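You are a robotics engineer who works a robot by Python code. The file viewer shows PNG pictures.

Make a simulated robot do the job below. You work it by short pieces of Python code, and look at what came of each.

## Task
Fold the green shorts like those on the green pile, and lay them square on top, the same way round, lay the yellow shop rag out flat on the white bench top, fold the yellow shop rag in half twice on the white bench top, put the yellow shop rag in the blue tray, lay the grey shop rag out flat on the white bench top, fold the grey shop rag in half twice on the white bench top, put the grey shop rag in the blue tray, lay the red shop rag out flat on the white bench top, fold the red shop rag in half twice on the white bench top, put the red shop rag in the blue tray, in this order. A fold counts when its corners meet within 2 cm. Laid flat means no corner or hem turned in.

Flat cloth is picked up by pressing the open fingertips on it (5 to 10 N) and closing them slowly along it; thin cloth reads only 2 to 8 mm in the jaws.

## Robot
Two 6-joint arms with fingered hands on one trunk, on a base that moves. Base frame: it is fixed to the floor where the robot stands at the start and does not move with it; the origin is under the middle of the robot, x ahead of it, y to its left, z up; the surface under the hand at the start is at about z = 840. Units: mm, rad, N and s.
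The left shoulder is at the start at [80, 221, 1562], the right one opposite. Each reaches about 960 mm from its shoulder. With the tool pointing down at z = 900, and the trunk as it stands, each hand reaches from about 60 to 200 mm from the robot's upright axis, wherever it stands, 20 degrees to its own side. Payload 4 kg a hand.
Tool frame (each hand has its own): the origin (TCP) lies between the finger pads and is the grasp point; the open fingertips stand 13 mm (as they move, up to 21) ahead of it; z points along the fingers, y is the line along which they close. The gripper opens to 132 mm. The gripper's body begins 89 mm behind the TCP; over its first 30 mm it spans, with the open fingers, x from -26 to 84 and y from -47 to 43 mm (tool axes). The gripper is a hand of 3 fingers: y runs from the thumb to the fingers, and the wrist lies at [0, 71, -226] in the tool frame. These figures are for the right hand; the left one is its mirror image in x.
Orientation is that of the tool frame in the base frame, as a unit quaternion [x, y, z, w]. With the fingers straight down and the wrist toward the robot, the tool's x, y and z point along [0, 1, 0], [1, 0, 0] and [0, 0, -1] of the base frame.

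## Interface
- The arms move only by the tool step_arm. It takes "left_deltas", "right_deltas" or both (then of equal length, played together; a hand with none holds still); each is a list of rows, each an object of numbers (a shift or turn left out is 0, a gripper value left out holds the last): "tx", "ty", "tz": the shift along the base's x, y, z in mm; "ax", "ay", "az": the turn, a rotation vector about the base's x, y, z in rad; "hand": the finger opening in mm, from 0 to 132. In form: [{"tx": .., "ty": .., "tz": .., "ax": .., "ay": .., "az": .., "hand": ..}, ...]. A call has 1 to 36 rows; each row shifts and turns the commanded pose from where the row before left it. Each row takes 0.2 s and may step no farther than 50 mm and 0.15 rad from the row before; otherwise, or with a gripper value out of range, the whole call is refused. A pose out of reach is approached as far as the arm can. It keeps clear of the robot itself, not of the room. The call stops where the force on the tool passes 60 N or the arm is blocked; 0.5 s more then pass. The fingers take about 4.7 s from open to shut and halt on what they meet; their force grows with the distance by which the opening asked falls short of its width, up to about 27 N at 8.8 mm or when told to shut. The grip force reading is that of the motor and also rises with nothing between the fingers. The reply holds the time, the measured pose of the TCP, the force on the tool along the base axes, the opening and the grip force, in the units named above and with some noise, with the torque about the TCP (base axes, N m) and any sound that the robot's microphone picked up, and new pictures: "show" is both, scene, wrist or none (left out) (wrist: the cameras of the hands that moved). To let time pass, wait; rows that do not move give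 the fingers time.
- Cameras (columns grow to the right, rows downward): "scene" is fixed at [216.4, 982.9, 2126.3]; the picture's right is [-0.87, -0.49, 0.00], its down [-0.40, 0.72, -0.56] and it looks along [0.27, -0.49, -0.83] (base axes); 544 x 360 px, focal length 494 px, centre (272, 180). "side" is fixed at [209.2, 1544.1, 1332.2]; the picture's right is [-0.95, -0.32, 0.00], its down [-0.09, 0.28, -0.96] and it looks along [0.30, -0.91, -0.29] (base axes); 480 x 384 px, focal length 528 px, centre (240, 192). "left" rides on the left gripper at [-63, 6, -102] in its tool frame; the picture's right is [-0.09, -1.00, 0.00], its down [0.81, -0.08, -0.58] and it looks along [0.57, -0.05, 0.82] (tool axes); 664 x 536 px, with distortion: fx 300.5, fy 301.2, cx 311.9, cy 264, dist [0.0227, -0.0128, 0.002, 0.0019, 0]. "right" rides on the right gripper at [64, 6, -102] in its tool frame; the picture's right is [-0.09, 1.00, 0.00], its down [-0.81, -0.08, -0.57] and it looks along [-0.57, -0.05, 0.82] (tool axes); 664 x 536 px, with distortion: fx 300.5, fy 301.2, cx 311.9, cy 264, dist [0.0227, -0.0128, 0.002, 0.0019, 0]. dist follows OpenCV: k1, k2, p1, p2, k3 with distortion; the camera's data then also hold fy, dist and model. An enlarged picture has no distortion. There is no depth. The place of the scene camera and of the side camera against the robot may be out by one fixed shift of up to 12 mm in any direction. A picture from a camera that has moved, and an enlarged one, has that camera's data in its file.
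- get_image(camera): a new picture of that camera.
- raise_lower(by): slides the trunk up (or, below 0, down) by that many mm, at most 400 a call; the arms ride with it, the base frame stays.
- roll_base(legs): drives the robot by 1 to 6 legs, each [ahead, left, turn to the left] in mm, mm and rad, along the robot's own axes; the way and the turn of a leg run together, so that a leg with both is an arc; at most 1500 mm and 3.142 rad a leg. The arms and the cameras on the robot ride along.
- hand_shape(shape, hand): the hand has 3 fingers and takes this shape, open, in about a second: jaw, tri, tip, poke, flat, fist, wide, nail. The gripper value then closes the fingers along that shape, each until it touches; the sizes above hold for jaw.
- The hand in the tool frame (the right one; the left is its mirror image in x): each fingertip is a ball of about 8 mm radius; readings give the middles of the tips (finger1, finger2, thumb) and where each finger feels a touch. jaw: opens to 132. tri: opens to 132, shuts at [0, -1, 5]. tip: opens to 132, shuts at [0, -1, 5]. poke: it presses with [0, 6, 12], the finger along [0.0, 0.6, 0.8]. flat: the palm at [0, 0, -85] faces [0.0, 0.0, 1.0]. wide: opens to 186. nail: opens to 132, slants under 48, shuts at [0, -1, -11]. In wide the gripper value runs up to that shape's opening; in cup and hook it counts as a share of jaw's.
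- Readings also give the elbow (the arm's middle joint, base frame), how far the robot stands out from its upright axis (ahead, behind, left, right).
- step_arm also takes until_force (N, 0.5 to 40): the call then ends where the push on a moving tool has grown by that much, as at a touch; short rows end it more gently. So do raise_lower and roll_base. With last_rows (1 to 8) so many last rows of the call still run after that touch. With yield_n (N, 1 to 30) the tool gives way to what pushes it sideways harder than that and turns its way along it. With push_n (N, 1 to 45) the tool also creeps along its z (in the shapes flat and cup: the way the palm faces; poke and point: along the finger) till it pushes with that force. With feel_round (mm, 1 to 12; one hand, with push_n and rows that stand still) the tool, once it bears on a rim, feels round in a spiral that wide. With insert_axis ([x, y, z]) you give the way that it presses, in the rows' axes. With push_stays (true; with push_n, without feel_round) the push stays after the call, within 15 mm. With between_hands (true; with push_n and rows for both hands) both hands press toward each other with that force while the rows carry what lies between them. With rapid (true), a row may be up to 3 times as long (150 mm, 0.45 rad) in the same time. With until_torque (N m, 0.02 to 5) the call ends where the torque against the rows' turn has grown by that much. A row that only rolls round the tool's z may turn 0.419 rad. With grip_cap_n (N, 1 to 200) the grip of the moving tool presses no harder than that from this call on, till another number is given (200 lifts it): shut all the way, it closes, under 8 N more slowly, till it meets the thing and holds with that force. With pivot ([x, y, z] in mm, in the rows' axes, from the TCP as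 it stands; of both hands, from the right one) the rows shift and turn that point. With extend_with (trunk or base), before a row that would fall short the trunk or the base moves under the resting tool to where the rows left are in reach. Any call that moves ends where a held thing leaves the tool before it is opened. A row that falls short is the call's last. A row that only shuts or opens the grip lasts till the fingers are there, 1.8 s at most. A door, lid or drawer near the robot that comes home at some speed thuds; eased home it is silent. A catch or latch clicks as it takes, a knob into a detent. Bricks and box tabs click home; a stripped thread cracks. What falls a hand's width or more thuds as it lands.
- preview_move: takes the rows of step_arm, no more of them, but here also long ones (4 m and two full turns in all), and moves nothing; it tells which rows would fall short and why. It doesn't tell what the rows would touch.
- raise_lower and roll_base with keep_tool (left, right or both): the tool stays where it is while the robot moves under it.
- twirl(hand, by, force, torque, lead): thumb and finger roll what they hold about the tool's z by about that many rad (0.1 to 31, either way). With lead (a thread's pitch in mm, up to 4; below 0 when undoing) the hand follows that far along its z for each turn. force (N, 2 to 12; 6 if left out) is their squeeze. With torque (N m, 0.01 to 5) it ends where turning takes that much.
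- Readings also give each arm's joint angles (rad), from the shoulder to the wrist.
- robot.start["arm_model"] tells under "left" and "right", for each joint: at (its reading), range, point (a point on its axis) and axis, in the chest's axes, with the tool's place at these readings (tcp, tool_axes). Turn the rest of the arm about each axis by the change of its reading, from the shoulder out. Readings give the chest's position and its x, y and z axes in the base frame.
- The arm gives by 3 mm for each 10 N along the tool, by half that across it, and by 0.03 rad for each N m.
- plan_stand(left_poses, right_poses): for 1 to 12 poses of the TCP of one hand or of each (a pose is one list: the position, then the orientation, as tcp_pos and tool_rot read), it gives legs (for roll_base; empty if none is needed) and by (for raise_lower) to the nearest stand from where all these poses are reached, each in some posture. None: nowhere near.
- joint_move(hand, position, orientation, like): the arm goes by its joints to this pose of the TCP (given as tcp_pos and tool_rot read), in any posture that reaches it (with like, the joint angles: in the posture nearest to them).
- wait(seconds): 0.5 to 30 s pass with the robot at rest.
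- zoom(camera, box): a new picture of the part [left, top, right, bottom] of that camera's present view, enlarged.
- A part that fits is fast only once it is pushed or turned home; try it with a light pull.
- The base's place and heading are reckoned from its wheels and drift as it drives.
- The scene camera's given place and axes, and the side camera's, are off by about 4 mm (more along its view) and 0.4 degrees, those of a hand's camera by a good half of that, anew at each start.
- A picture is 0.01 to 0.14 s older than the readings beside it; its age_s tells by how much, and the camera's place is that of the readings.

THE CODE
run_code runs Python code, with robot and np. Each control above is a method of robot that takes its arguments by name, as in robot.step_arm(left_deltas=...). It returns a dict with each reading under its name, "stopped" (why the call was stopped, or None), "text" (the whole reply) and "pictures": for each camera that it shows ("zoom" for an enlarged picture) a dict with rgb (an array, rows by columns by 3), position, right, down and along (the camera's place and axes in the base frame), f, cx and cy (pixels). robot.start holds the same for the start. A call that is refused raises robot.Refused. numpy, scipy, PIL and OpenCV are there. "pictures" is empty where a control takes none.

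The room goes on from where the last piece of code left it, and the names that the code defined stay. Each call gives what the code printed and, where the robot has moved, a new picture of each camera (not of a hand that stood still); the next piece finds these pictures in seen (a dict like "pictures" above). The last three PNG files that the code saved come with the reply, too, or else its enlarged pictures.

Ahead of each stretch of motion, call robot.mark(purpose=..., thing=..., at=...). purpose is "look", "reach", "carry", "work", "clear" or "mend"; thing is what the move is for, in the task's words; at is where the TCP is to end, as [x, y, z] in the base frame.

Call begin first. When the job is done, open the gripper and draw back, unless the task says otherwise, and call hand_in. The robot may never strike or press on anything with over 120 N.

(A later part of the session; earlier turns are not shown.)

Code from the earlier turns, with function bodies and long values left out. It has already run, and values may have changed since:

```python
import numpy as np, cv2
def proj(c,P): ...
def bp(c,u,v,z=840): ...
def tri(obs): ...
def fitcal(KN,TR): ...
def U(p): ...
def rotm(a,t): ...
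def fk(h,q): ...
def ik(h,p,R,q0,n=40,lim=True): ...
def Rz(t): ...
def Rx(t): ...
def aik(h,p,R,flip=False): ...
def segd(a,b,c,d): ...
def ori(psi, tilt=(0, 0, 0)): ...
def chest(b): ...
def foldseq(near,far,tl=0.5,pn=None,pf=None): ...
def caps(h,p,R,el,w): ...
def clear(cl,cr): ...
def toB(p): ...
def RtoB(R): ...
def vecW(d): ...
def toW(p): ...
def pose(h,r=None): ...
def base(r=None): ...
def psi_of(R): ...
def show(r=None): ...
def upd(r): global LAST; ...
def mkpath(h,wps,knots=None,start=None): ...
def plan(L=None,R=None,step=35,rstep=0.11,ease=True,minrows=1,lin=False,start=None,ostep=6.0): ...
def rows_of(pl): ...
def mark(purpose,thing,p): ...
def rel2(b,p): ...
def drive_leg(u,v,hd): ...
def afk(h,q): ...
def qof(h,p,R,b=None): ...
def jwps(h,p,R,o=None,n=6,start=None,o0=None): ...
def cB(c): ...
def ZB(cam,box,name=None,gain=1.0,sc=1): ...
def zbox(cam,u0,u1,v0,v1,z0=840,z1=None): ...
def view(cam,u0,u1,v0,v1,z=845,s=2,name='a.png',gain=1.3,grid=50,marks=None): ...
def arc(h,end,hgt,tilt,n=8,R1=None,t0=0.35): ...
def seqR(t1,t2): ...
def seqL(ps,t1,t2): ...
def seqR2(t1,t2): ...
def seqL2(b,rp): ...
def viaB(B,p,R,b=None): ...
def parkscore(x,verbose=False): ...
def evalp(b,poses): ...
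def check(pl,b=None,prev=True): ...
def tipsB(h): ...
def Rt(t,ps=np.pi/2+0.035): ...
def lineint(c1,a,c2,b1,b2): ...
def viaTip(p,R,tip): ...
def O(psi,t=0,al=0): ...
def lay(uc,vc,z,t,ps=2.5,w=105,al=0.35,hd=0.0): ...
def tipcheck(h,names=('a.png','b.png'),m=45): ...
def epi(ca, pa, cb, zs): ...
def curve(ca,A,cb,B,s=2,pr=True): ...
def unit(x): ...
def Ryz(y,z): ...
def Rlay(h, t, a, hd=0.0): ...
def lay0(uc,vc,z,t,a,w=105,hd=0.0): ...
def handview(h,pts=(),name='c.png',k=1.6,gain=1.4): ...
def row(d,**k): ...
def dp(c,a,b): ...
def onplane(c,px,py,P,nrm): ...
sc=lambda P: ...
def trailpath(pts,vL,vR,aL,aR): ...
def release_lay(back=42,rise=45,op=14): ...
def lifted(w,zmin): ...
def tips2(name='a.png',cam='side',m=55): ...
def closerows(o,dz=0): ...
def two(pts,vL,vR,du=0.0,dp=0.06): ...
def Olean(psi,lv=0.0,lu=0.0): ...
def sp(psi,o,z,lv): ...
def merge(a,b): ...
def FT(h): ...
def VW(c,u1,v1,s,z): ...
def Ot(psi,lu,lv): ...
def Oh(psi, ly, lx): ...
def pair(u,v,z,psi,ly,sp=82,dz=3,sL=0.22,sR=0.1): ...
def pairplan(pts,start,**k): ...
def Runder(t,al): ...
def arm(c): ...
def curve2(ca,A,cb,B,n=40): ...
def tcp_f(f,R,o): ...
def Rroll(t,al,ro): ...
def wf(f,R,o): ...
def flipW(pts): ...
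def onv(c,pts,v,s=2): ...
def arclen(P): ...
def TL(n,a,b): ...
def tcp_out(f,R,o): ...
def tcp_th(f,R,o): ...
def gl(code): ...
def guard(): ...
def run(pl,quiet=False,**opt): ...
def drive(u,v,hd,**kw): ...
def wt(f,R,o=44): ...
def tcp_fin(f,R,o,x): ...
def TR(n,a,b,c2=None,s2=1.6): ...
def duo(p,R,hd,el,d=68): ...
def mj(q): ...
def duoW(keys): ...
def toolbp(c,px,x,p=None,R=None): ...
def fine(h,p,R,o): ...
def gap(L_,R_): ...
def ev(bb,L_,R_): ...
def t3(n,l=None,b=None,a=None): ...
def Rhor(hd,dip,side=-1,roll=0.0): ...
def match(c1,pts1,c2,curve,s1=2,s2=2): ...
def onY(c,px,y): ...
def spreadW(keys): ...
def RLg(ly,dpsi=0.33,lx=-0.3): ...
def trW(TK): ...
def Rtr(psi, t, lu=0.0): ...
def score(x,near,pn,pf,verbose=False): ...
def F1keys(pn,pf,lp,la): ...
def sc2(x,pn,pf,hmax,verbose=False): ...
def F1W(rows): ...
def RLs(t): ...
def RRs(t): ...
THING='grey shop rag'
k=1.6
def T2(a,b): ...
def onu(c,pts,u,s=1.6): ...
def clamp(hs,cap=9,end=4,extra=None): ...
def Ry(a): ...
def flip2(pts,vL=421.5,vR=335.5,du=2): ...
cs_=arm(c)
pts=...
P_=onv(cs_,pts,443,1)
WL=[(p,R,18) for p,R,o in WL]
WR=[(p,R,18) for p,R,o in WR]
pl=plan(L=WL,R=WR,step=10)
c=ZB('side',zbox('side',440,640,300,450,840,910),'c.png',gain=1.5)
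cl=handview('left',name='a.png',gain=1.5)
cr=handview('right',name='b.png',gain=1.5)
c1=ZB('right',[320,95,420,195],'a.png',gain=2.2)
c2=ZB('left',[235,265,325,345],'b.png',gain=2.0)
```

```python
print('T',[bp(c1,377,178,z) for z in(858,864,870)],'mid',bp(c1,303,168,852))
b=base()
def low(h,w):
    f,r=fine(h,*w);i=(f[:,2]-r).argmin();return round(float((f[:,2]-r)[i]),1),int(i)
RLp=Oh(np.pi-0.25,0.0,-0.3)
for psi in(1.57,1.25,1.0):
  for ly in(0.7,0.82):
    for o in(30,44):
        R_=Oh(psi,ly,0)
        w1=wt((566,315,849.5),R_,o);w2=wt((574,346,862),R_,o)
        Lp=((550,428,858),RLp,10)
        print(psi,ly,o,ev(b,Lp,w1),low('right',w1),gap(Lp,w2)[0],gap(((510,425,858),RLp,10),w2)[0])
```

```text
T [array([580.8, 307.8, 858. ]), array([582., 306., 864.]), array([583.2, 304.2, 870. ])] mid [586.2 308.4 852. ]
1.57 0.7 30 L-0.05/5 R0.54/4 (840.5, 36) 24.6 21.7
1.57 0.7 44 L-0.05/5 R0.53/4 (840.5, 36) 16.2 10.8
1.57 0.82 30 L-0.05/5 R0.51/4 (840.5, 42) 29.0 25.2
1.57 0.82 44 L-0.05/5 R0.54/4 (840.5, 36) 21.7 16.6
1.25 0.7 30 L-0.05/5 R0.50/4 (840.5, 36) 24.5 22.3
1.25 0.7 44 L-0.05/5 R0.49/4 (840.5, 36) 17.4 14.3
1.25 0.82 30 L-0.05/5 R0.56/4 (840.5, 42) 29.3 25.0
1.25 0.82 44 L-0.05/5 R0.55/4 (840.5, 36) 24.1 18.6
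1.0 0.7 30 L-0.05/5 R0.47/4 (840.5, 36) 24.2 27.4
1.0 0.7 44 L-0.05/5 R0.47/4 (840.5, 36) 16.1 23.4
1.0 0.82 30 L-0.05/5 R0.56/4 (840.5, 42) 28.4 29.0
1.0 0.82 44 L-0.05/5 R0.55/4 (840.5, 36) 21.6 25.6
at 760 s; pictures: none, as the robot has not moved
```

```python
print('yellow near hem',[bp(cr,x/k,y/k,z) for x,y,z in[(607,205,862),(650,115,850),(718,2,846)]])
RLp=Oh(-np.pi+0.3,0.0,-0.15);RE=Oh(1.2,0.8,0)
WL=[((590,428,900),Oh(-np.pi+0.1,0,-0.17),14),((556,426,882),RLp,10),((552,425,870),RLp,10)]
WR=[((585,310,920),Oh(2.5,0.1,0.1),22),((550,290,905),Oh(1.8,0.5,0.05),28),wt((551,277,858),RE,32)]
mark('mend',THING,WR[-1][0])
pl=plan(L=WL,R=WR,step=25,rstep=0.14,ease=False)
if check(pl): run(pl,quiet=True)
f0=np.array(robot.wait(seconds=0.5)['left_force'] if False else [0,0,0])
r=upd(robot.step_arm(left_deltas=[row([0,0,-2.5])]*6,until_force=4));show()
c=ZB('side',zbox('side',500,620,270,440,840,900),'c.png',gain=1.5)
cr=handview('right',name='b.png',gain=1.6)
```

```text
yellow near hem [array([581.2, 306.6, 862. ]), array([569.6, 287.9, 850. ]), array([555.7, 265.8, 846. ])]
rows 16 margin(row,joint) {'left': (0.08, 0, 5), 'right': (0.18, 0, 5)} clear (24, 0)
every row is in reach
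t 766.4 stopped stopped in row 6 (left hand): the force on the tool changed by as much as was asked; the commanded pose now lies on the row's line, as far along as the tool got base [ -43.33  378.97    0.   1475.4 ]
left [552.4 425.9 859.1] psi -2.84 z [ 0.05 -0.14 -0.99] F [-0.1 -0.9  1.1] open 9.4 grip 0.0 q [-0.36  0.24  1.33 -0.38 -0.95 -2.31]
right [555.9 291.7 878.8] psi 1.2 z [ 0.25  0.67 -0.7 ] F [-1.9 -1.5  0.4] open 29.9 grip 0.1 q [-0.06  0.28  1.3   0.09 -1.54 -1.14]
  | left joints allow a turn about the tool's z of: [0.349, -5.585]
  | stops so far: 2, the hardest at 65 N
  | stopped in row 6 (left hand): the force on the tool changed by as much as was asked; the commanded pose now lies on the row's line, as far along as the tool got
at 766 s; pictures: scene, right, left, side, c.png, b.png
```

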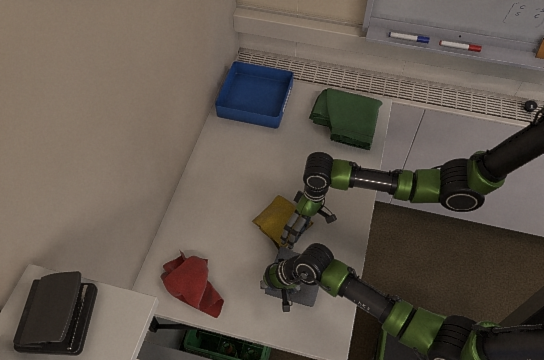

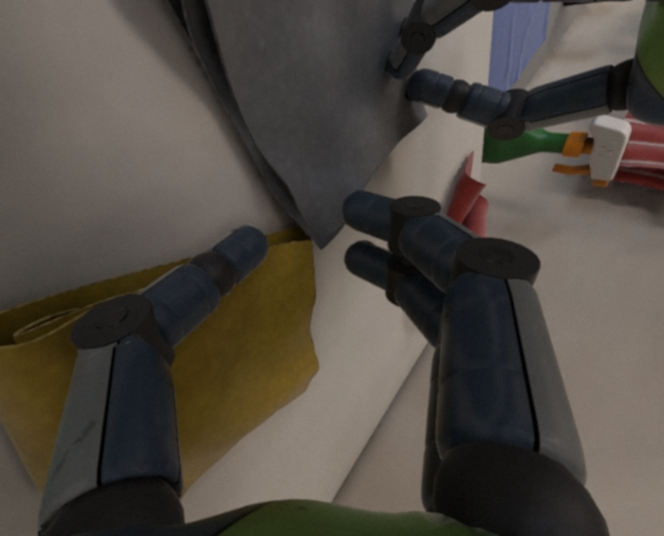

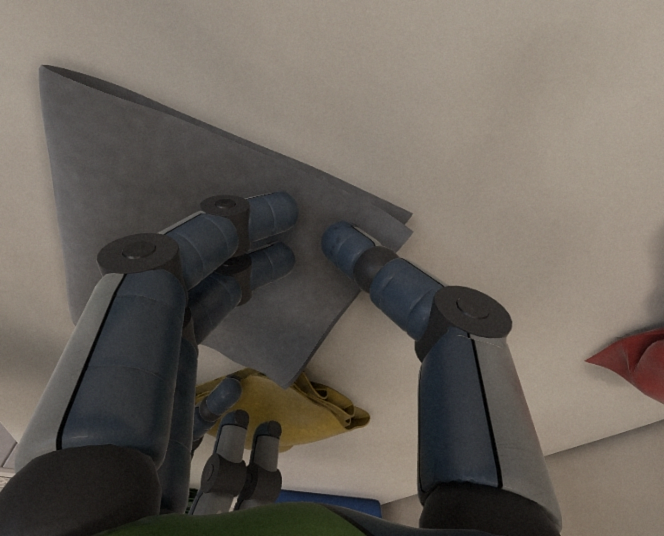

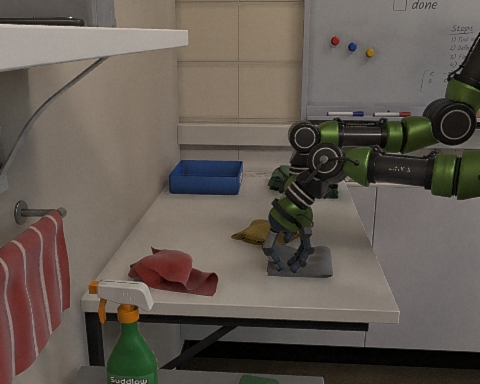

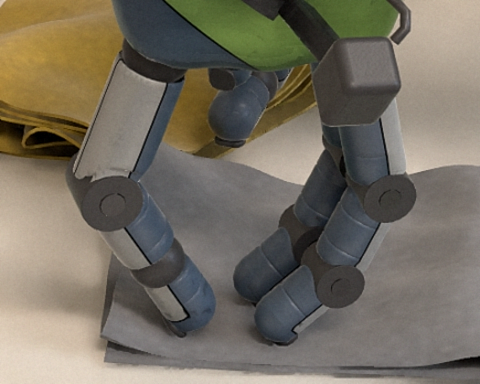

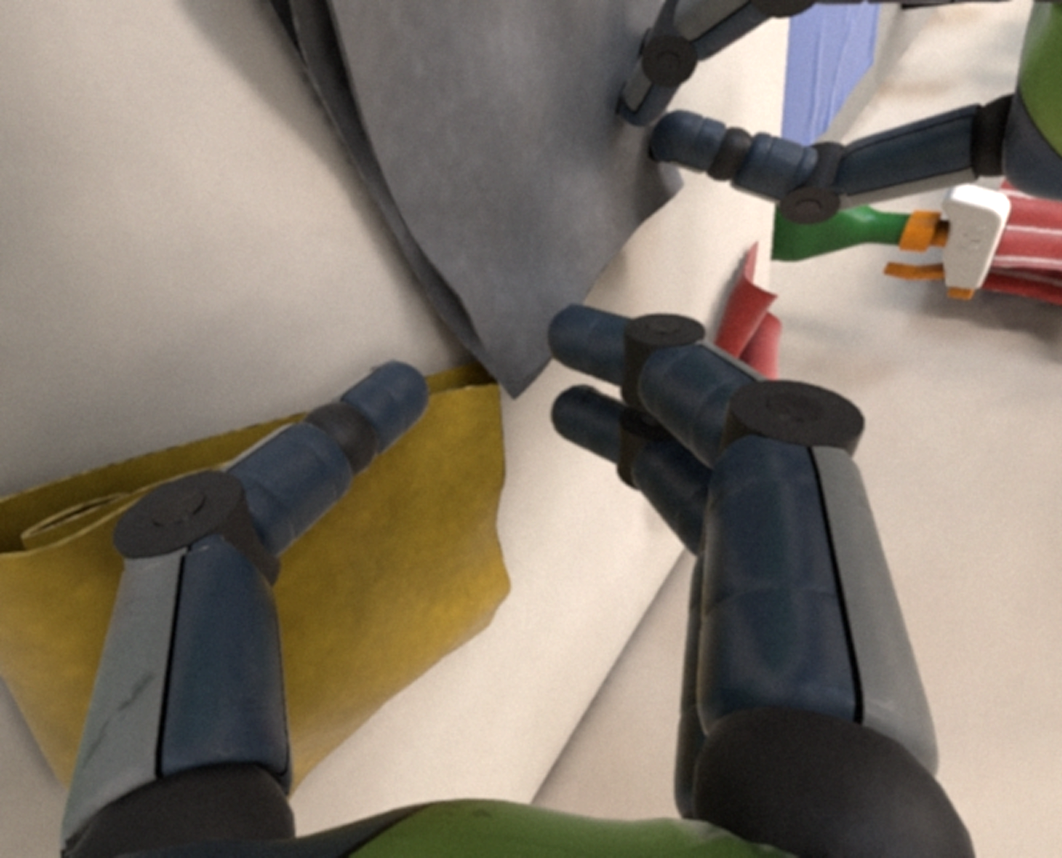

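```python
c1=ZB('right',[200,100,380,270],'a.png',gain=2.4)
print(tipsB('right').round(1))
for p_ in[(580,310,850),(570,311,850),(560,311,848),(550,311,846),(540,311,846),(588,330,844),(569,313,841)]: print(p_,proj(c1,np.array(p_,float)).round())
```

```text
[[552.1 315.5 891.4]
 [575.3 306.8 892.4]
 [551.1 277.7 858.3]]
(580, 310, 850) [395. 422.]
(570, 311, 850) [377. 377.]
(560, 311, 848) [345. 328.]
(550, 311, 846) [310. 276.]
(540, 311, 846) [281. 220.]
(588, 330, 844) [453. 367.]
(569, 313, 841) [345. 351.]
at 766 s; pictures: a.png
```

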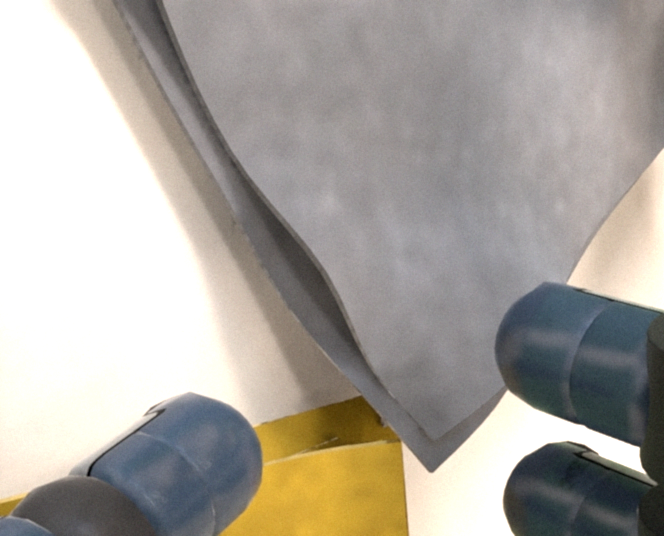

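```python
RE=Oh(1.02,0.82,0)
WR=[wt((554,283,850.2),RE,32),wt((570,308,849.6),RE,32),wt((574,318,849.6),RE,32)]
pl=plan(R=WR,step=7,rstep=0.08)
mark('mend',THING,WR[-1][0])
if check(pl): run(pl)
print(tipsB('right').round(1))
c1=ZB('right',[150,100,400,330],'a.png',gain=2.4)
c2=ZB('left',[200,310,380,450],'b.png',gain=2.0)
c=ZB('side',zbox('side',520,620,270,340,840,890),'c.png',gain=1.5)
```

```text
rows 11 margin(row,joint) {'right': (0.48, 0, 4)} clear (51, 11)
every row is in reach
t 769.0 stopped None base [ -43.79  379.19    0.   1475.5 ]
left [552.1 425.6 859.2] psi -2.84 z [ 0.05 -0.14 -0.99] F [-0.5  0.4  1.4] open 9.2 grip 0.1 q [-0.36  0.24  1.33 -0.38 -0.95 -2.3 ]
right [580.8 329.7 871.2] psi 1.03 z [ 0.38  0.62 -0.68] F [-1.5 -1.9  0.2] open 29.9 grip 0.1 q [-0.15  0.31  1.23  0.09 -1.45 -0.88]
  | right joints allow a turn about the tool's z of: [4.014, -1.745]
  | stops so far: 2, the hardest at 65 N
[[581.  353.6 884.1]
 [602.2 340.9 885.4]
 [573.9 317.1 850.4]]
at 769 s; pictures: scene, right, side, a.png, b.png, c.png
```

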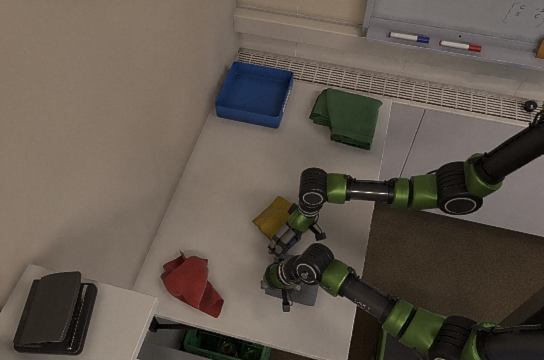

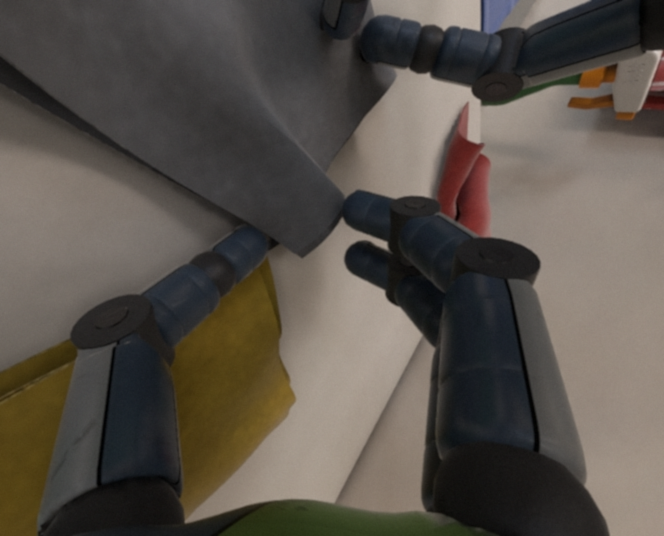

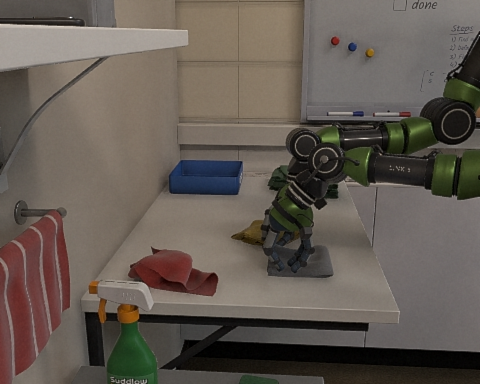

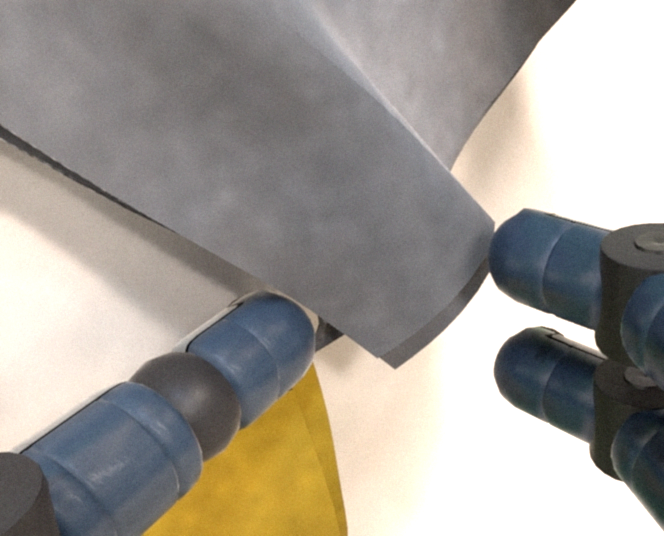

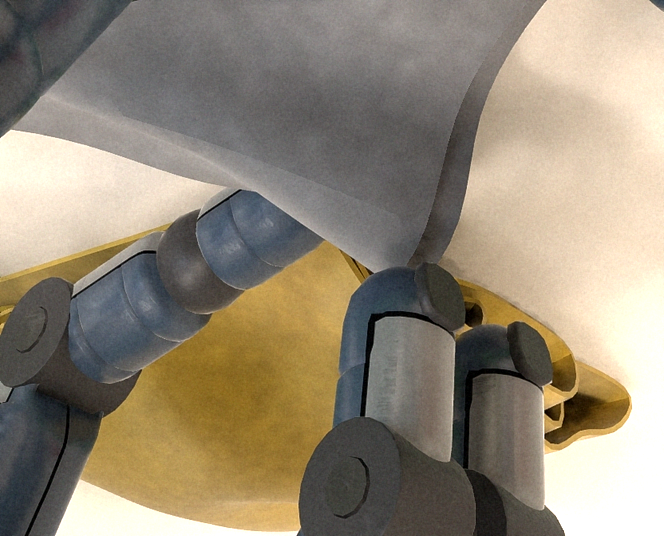

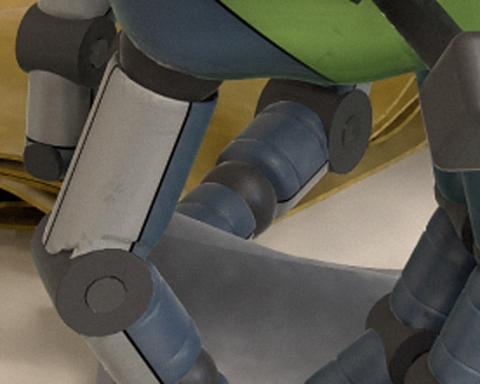

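```python
WR=[wt((575,319,858),RE,32),wt((575,320,868),RE,32)]
pl=plan(R=WR,step=6)
if check(pl): run(pl)
c1=ZB('right',[150,100,400,330],'a.png',gain=2.4)
c2=ZB('left',[200,300,380,450],'b.png',gain=2.0)
c=ZB('scene',zbox('scene',520,640,270,380,840,890),'c.png',gain=1.8)
```

```text
rows 6 margin(row,joint) {'right': (0.52, 6, 4)} clear (51, 2)
every row is in reach
t 770.8 stopped None base [ -43.79  379.19    0.   1475.5 ]
left [551.8 425.6 859.1] psi -2.84 z [ 0.04 -0.14 -0.99] F [-0.3  0.4  1.9] open 10.3 grip 0.0 q [-0.36  0.24  1.33 -0.38 -0.95 -2.31]
right [582.3 332.8 889.1] psi 1.01 z [ 0.38  0.63 -0.68] F [-1.8 -1.8 -0.1] open 30.1 grip 0.1 q [-0.15  0.3   1.28  0.1  -1.5  -0.87]
  | right joints allow a turn about the tool's z of: [4.014, -1.745]
  | stops so far: 2, the hardest at 65 N
at 771 s; pictures: scene, right, side, a.png, b.png, c.png
```

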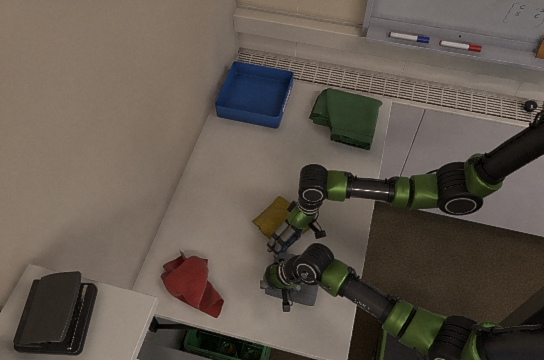

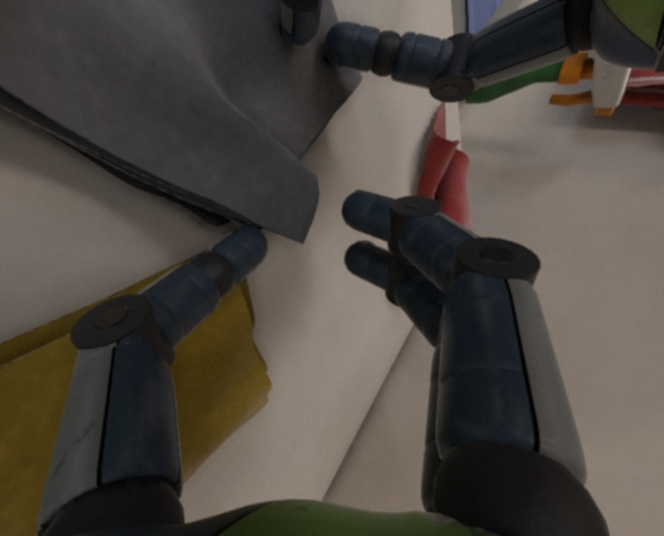

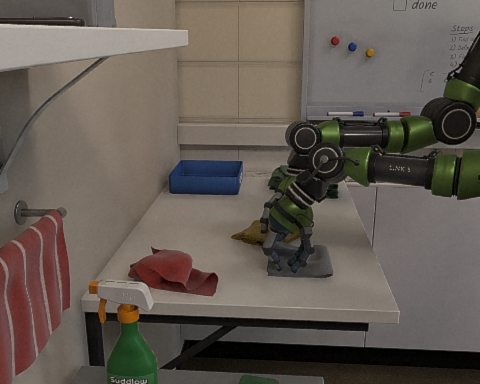

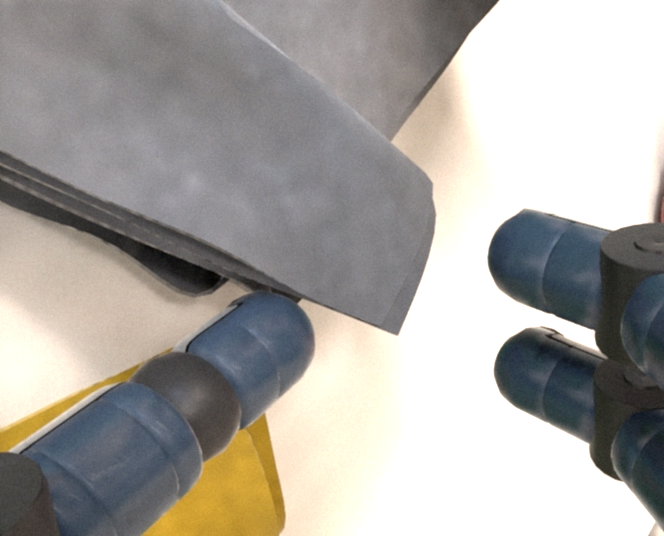

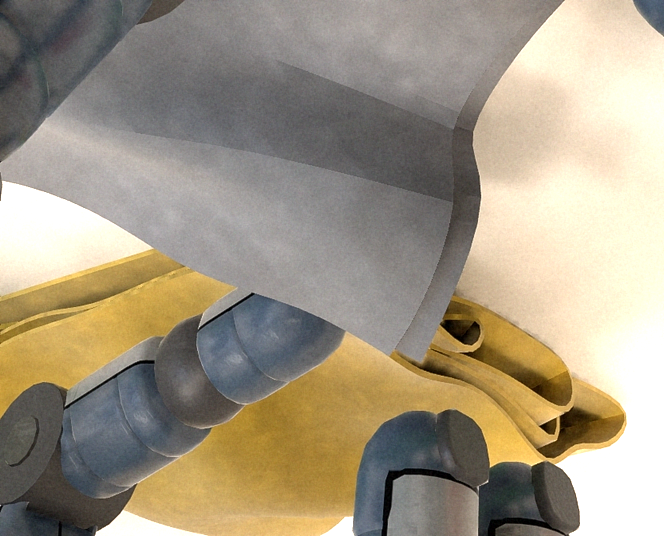

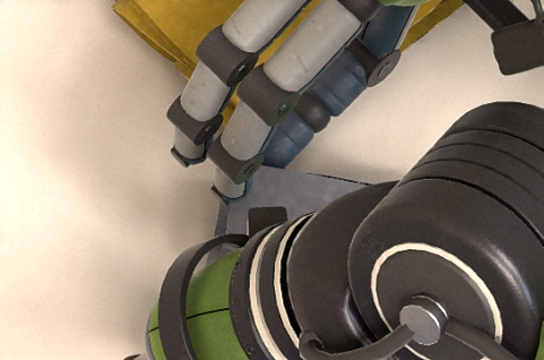

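```python
print('D',tri([(c1,388,329),(c2,397,355)]),'Q',tri([(c1,398,335),(c2,425,362)]))
print(tipsB('right')[2].round(1))
for z in(842,846,850): print(z,[bp(c1,x,y,z) for x,y in[(200,293),(225,280),(110,240),(0,205)]])
c3=ZB('right',[180,180,290,270],'a.png',gain=3.5)
c4=ZB('left',[300,360,380,430],'b.png',gain=2.5)
```

```text
D (array([587.3, 334.4, 877.6]), [0.1, 0.1]) Q (array([591.4, 335.1, 877.8]), [0.7, 0.7])
[575.3 320.4 868.2]
842 [array([574.2, 322.7, 842. ]), array([577.2, 328. , 842. ]), array([553.3, 320.2, 842. ]), array([536.2, 314.1, 842. ])]
846 [array([571.5, 322.2, 846. ]), array([574.4, 327.2, 846. ]), array([551.3, 319.7, 846. ]), array([534.7, 313.8, 846. ])]
850 [array([568.8, 321.6, 850. ]), array([571.6, 326.5, 850. ]), array([549.2, 319.2, 850. ]), array([533.3, 313.5, 850. ])]
at 771 s; pictures: a.png, b.png
```

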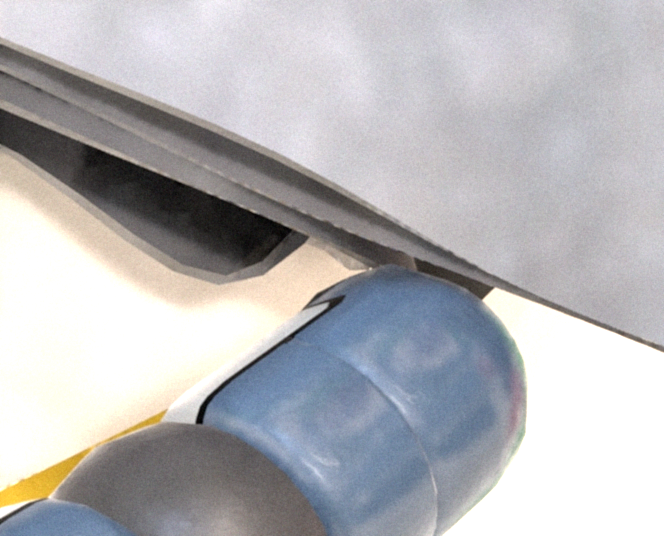

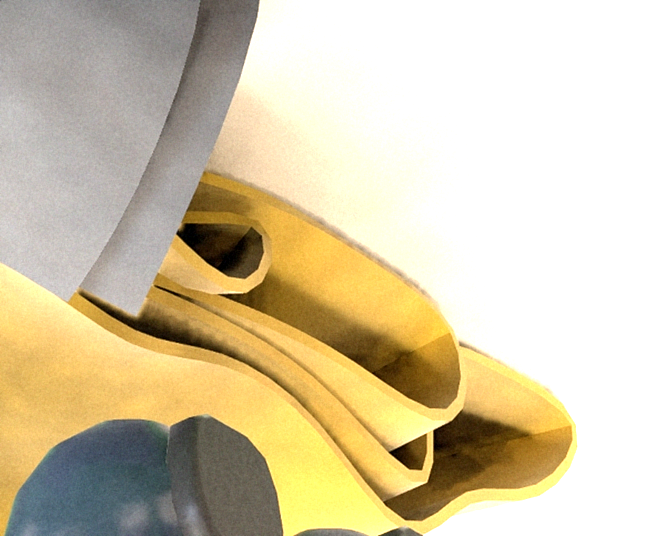

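```python
WR=[wt((573,328,866),RE,32),wt((568,340,861),RE,32),wt((566,344,856),RE,32)]
pl=plan(R=WR,step=6)
if check(pl): run(pl)
c1=ZB('right',[130,100,400,330],'a.png',gain=2.6)
c2=ZB('left',[200,280,380,450],'b.png',gain=2.0)
c=ZB('side',zbox('side',520,640,280,380,840,900),'c.png',gain=1.6)
```

```text
rows 7 margin(row,joint) {'right': (0.52, 1, 4)} clear (25, 7)
every row is in reach
t 772.7 stopped None base [ -43.77  379.29    0.   1475.5 ]
left [552.  425.6 859.1] psi -2.84 z [ 0.05 -0.14 -0.99] F [-0.2  0.4  0.3] open 10.8 grip 0.0 q [-0.36  0.24  1.33 -0.38 -0.95 -2.3 ]
right [573.9 355.7 876.5] psi 1.02 z [ 0.38  0.62 -0.68] F [-1.6 -2.2  0.4] open 30.4 grip 0.2 q [-0.2   0.3   1.25  0.09 -1.47 -0.83]
  | right joints allow a turn about the tool's z of: [4.014, -1.745]
  | stops so far: 2, the hardest at 65 N
at 773 s; pictures: scene, right, side, a.png, b.png, c.png
```

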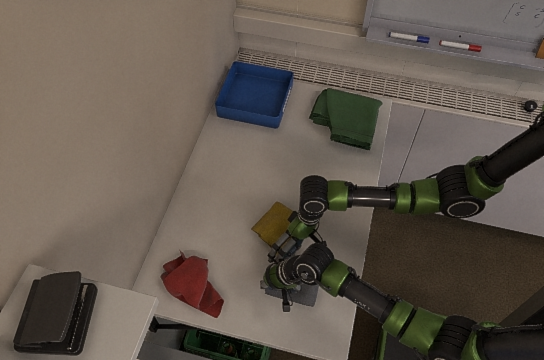

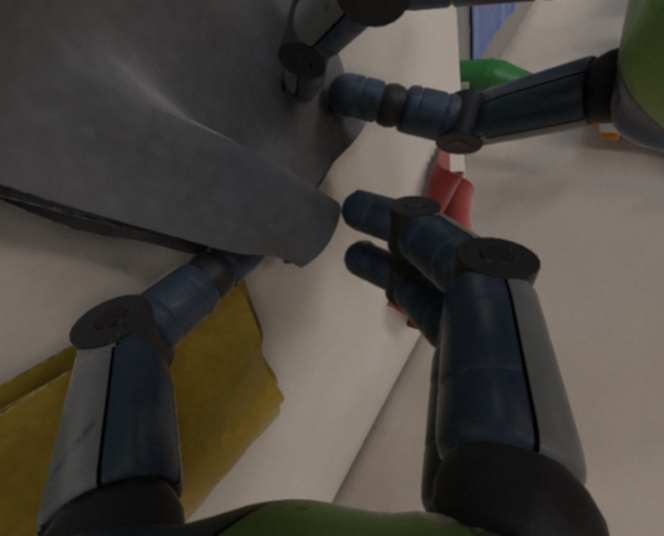

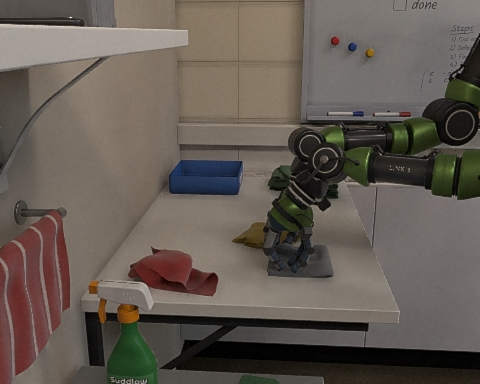

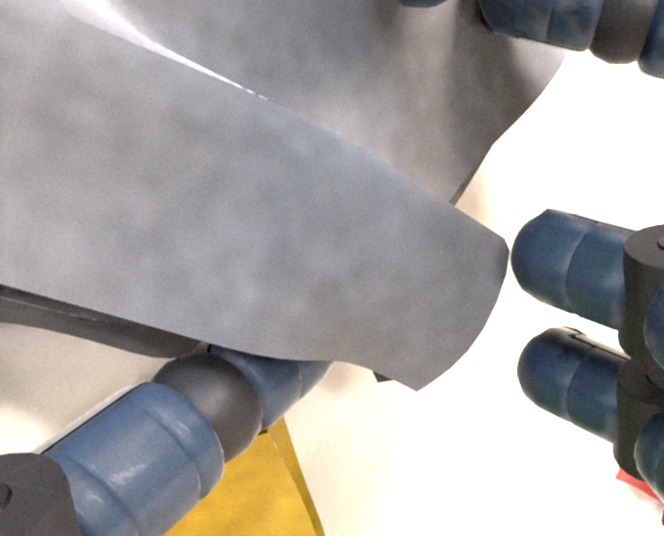

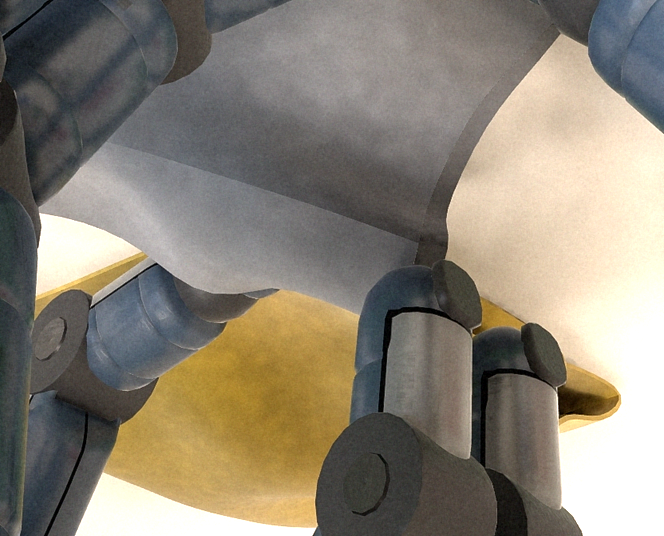

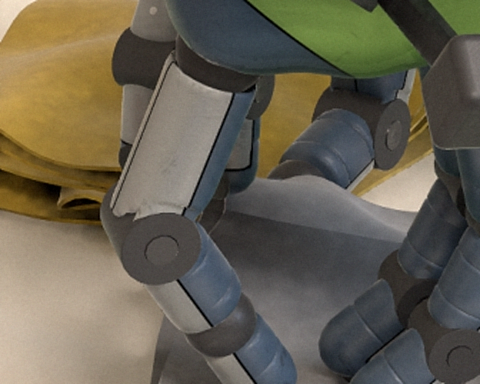

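```python
WR=[wt((570,345,852),Oh(1.0,0.8,0),32),wt((578,334,851),Oh(0.9,0.78,0),32),wt((583,321,850.6),Oh(0.78,0.76,0),32),wt((584,314,850.8),Oh(0.75,0.76,0),32)]
pl=plan(R=WR,step=5,rstep=0.06)
if check(pl): run(pl)
c1=ZB('right',[130,100,400,330],'a.png',gain=2.6)
c2=ZB('left',[200,280,380,450],'b.png',gain=2.0)
c=ZB('side',zbox('side',520,640,280,380,840,900),'c.png',gain=1.6)
```

```text
rows 11 margin(row,joint) {'right': (0.53, 11, 4)} clear (24, 2)
every row is in reach
t 776.3 stopped None base [ -44.06  379.37    0.   1475.5 ]
left [551.9 425.7 859.1] psi -2.84 z [ 0.05 -0.14 -0.99] F [-0.6 -0.4  1.2] open 11.3 grip 0.0 q [-0.36  0.24  1.33 -0.38 -0.95 -2.3 ]
right [595.6 323.8 870.6] psi 0.75 z [ 0.51  0.47 -0.72] F [-2.6 -0.5  2.4] open 29.9 grip 0.1 q [-0.19  0.31  1.23  0.03 -1.49 -0.56]
  | right joints allow a turn about the tool's z of: [3.84, -2.094]
  | stops so far: 2, the hardest at 65 N
at 776 s; pictures: scene, right, side, a.png, b.png, c.png
```

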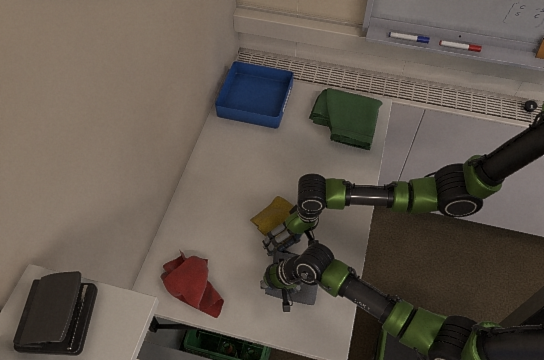

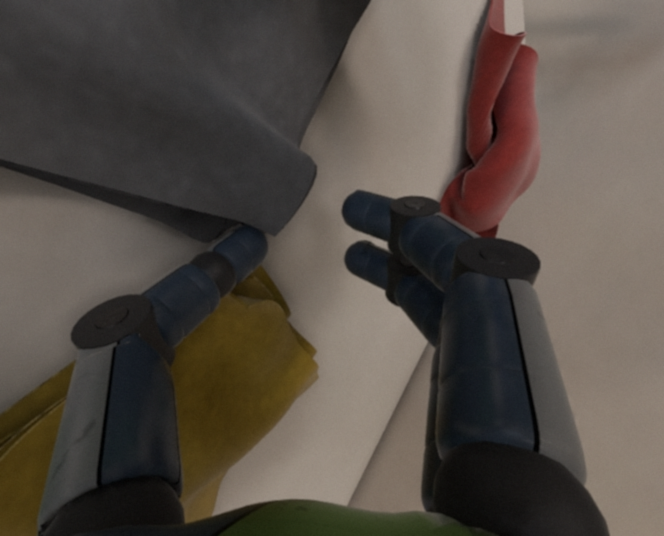

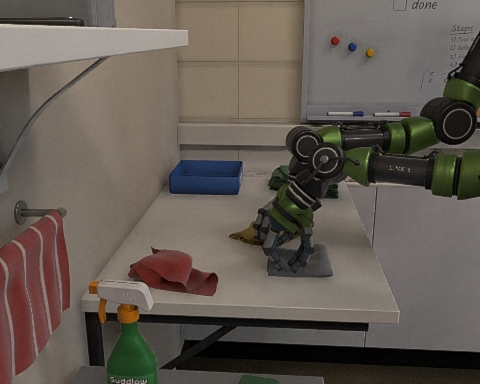

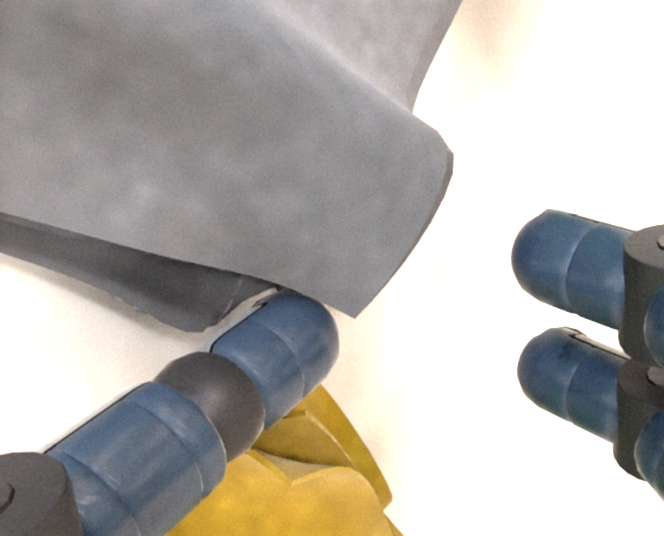

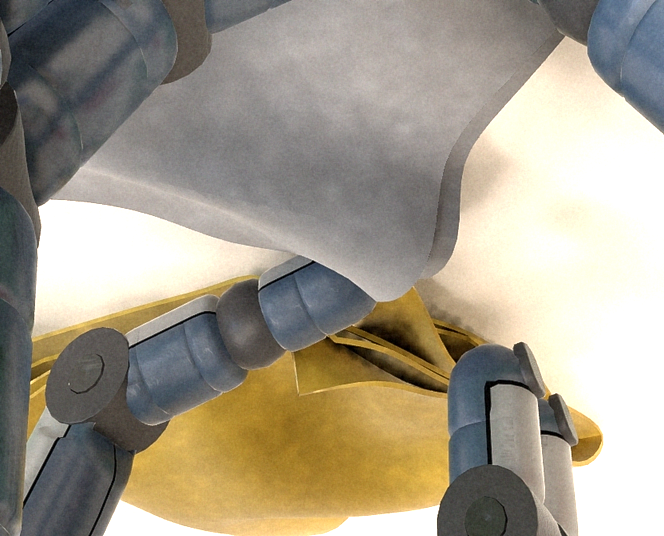

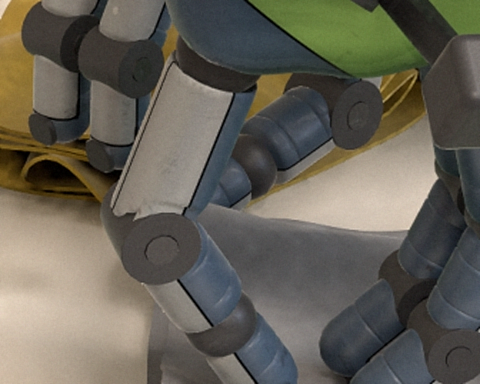

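```python
c3=ZB('right',[170,185,310,300],'a.png',gain=3.2)
print([bp(c1,x,y,844) for x,y in[(0,253),(100,290),(200,330),(235,305),(245,280)]])
c4=ZB('left',[260,330,350,410],'b.png',gain=2.2)
c=ZB('scene',zbox('scene',530,680,230,360,840,880),'c.png',gain=1.8)
```

```text
[array([538.1, 309.9, 844. ]), array([552. , 309.5, 844. ]), array([569.6, 308.6, 844. ]), array([573.8, 314.6, 844. ]), array([573.6, 319.2, 844. ])]
at 776 s; pictures: a.png, b.png, c.png
```

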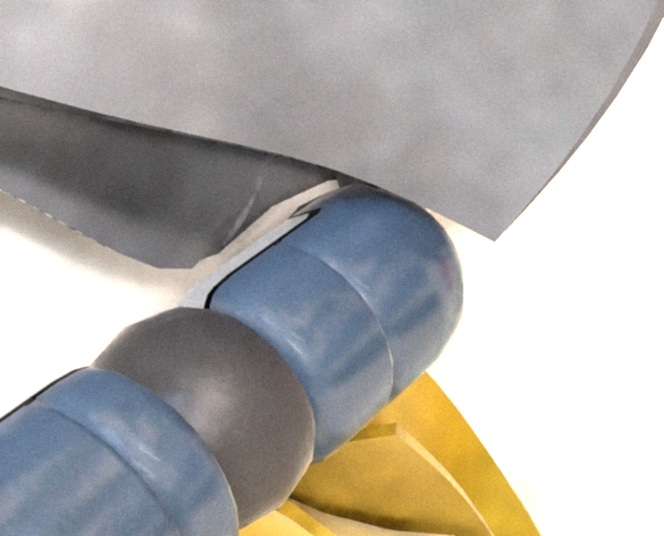

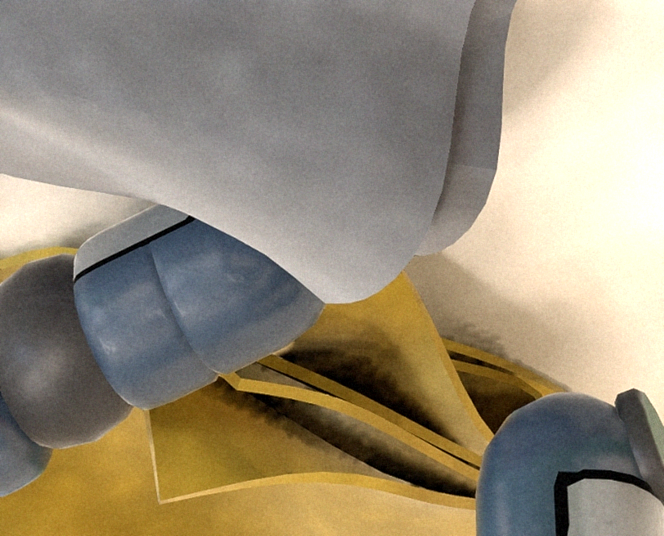

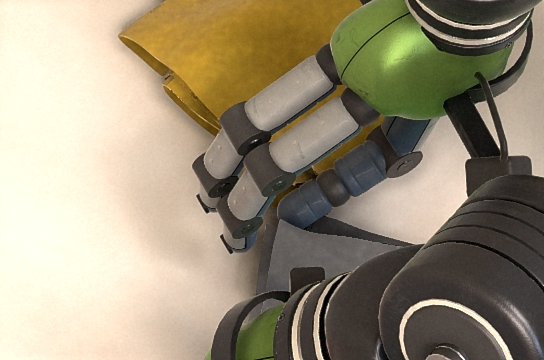

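```python
WR=[wt((581,311,857),Oh(0.8,0.78,0),32),wt((570,300,870),Oh(1.1,0.85,0),32),wt((568,297,874),Oh(1.3,0.9,0),32)]
pl=plan(R=WR,step=10,rstep=0.1)
if check(pl): run(pl,quiet=True)
c1=ZB('right',[150,120,380,310],'a.png',gain=2.8)
c2=ZB('left',[230,290,390,440],'b.png',gain=2.0)
c=ZB('scene',zbox('scene',530,680,230,360,840,880),'c.png',gain=1.8)
```

```text
rows 8 margin(row,joint) {'right': (0.51, 4, 4)} clear (59, 0)
every row is in reach
at 779 s; pictures: scene, right, side, a.png, b.png, c.png
```

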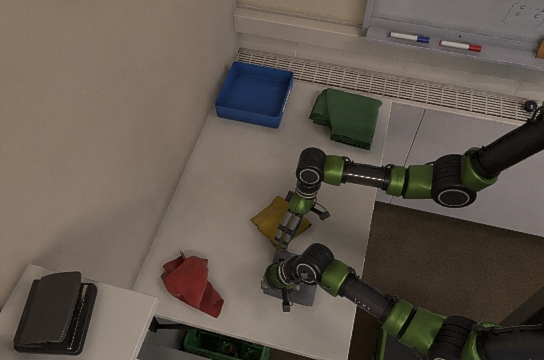

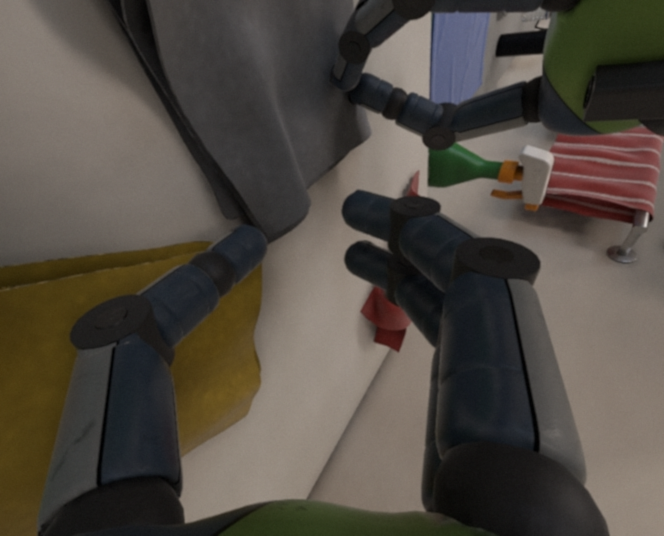

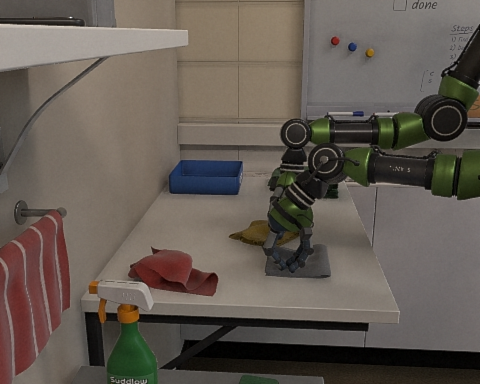

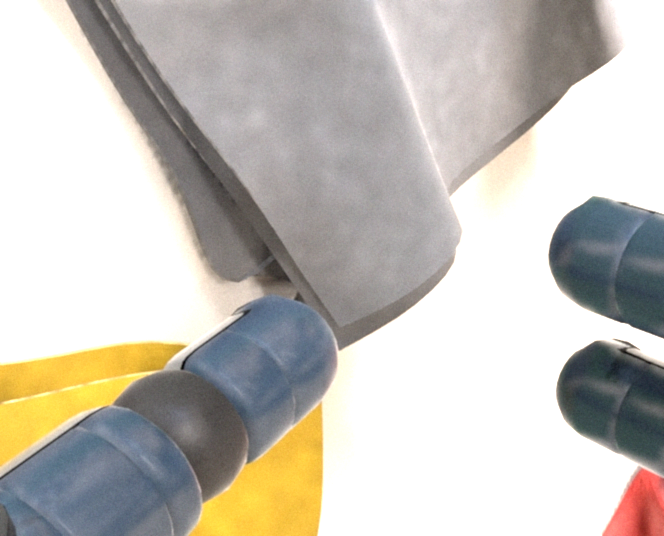

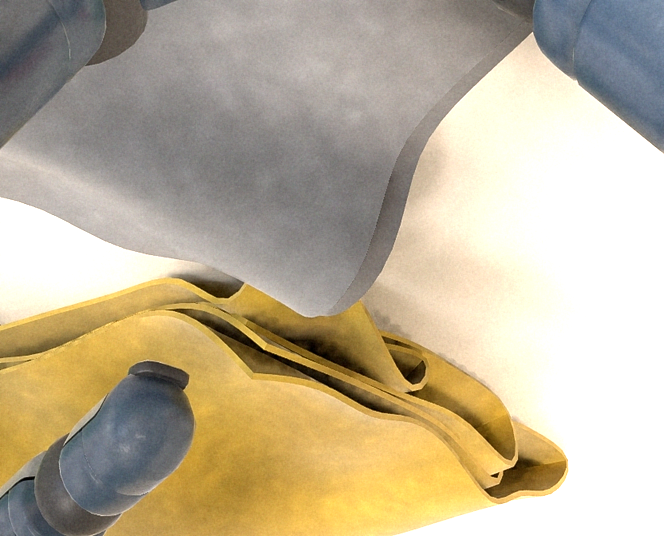

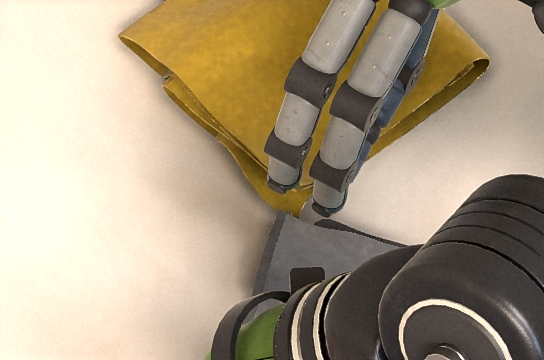

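```python
c3=ZB('right',[205,185,285,250],'a.png',gain=3.2)
c4=ZB('scene',zbox('scene',555,615,290,345,840,860),'b.png',gain=2.0)
print('D',tri([(c1,338,326),(c2,318,316)]))
print([bp(c1,x,y,844) for x,y in[(75,0),(160,170),(212,272),(240,282),(275,262),(285,278)]])
```

```text
D (array([590.5, 317.4, 854.5]), [2.4, 2.4])
[array([523.4, 308.9, 844. ]), array([548.7, 306.8, 844. ]), array([568.1, 305.4, 844. ]), array([573.3, 308.9, 844. ]), array([575.2, 316.9, 844. ]), array([579.2, 317.2, 844. ])]
at 779 s; pictures: a.png, b.png
```

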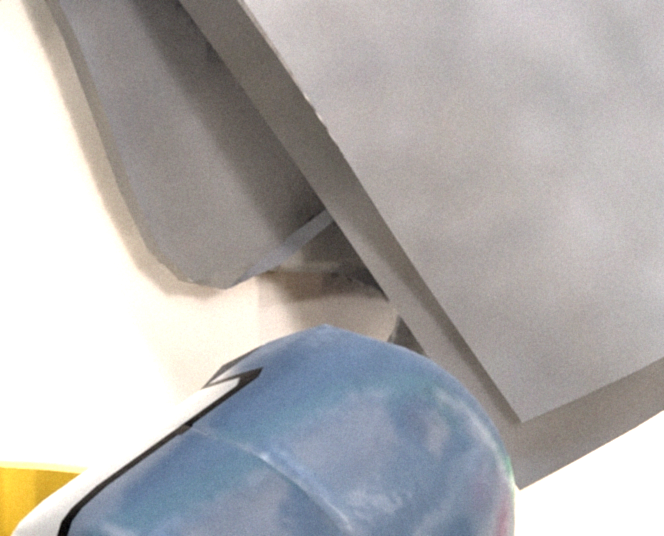

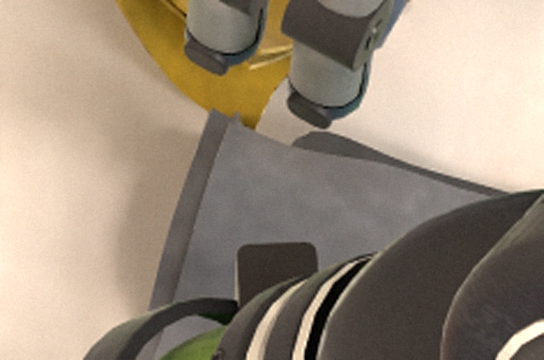

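```python
c4a=arm(c4)
print('D scene',bp(c4a,226,120,855),'Q',bp(c4a,212,109,854),'Dright',bp(c3,522,420,855),'Qright',bp(c3,520,490,854))
for (x,y) in[(270,138),(330,153),(390,166)]:
    print((x,y),[(z,tuple(bp(c4a,x,y,z)[:2]),tuple(proj(c3,bp(c4a,x,y,z)).round())) for z in(850,856,862,868)])
print('bottom hem',[bp(c4a,x,y,843) for x,y in[(293,143),(312,132),(340,135),(450,170)]])
print('Qp bend right',[(z,bp(c3,225,288,z)) for z in(843,847)])
```

```text
D scene [593.2 314.8 855. ] Q [596.6 312.6 854. ] Dright [587.7 317.  855. ] Qright [592.6 315.2 854. ]
(270, 138) [(850, (np.float64(584.0), np.float64(314.1)), (np.float64(416.0), np.float64(389.0))), (856, (np.float64(583.4), np.float64(316.9)), (np.float64(507.0), np.float64(376.0))), (862, (np.float64(582.8), np.float64(319.7)), (np.float64(601.0), np.float64(362.0))), (868, (np.float64(582.2), np.float64(322.5)), (np.float64(698.0), np.float64(348.0)))]
(330, 153) [(850, (np.float64(571.4), np.float64(314.3)), (np.float64(335.0), np.float64(232.0))), (856, (np.float64(570.8), np.float64(317.1)), (np.float64(430.0), np.float64(215.0))), (862, (np.float64(570.3), np.float64(319.9)), (np.float64(530.0), np.float64(199.0))), (868, (np.float64(569.7), np.float64(322.7)), (np.float64(632.0), np.float64(182.0)))]
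(390, 166) [(850, (np.float64(558.9), np.float64(314.1)), (np.float64(240.0), np.float64(61.0))), (856, (np.float64(558.4), np.float64(316.9)), (np.float64(341.0), np.float64(41.0))), (862, (np.float64(557.9), np.float64(319.7)), (np.float64(445.0), np.float64(21.0))), (868, (np.float64(557.4), np.float64(322.5)), (np.float64(553.0), np.float64(0.0)))]
bottom hem [array([579.9, 310.8, 843. ]), array([576.7, 307.4, 843. ]), array([571. , 306.7, 843. ]), array([547.3, 308.7, 843. ])]
Qp bend right [(843, array([573.9, 309.6, 843. ])), (847, array([571.2, 307.7, 847. ]))]
at 779 s; pictures: none, as the robot has not moved
```

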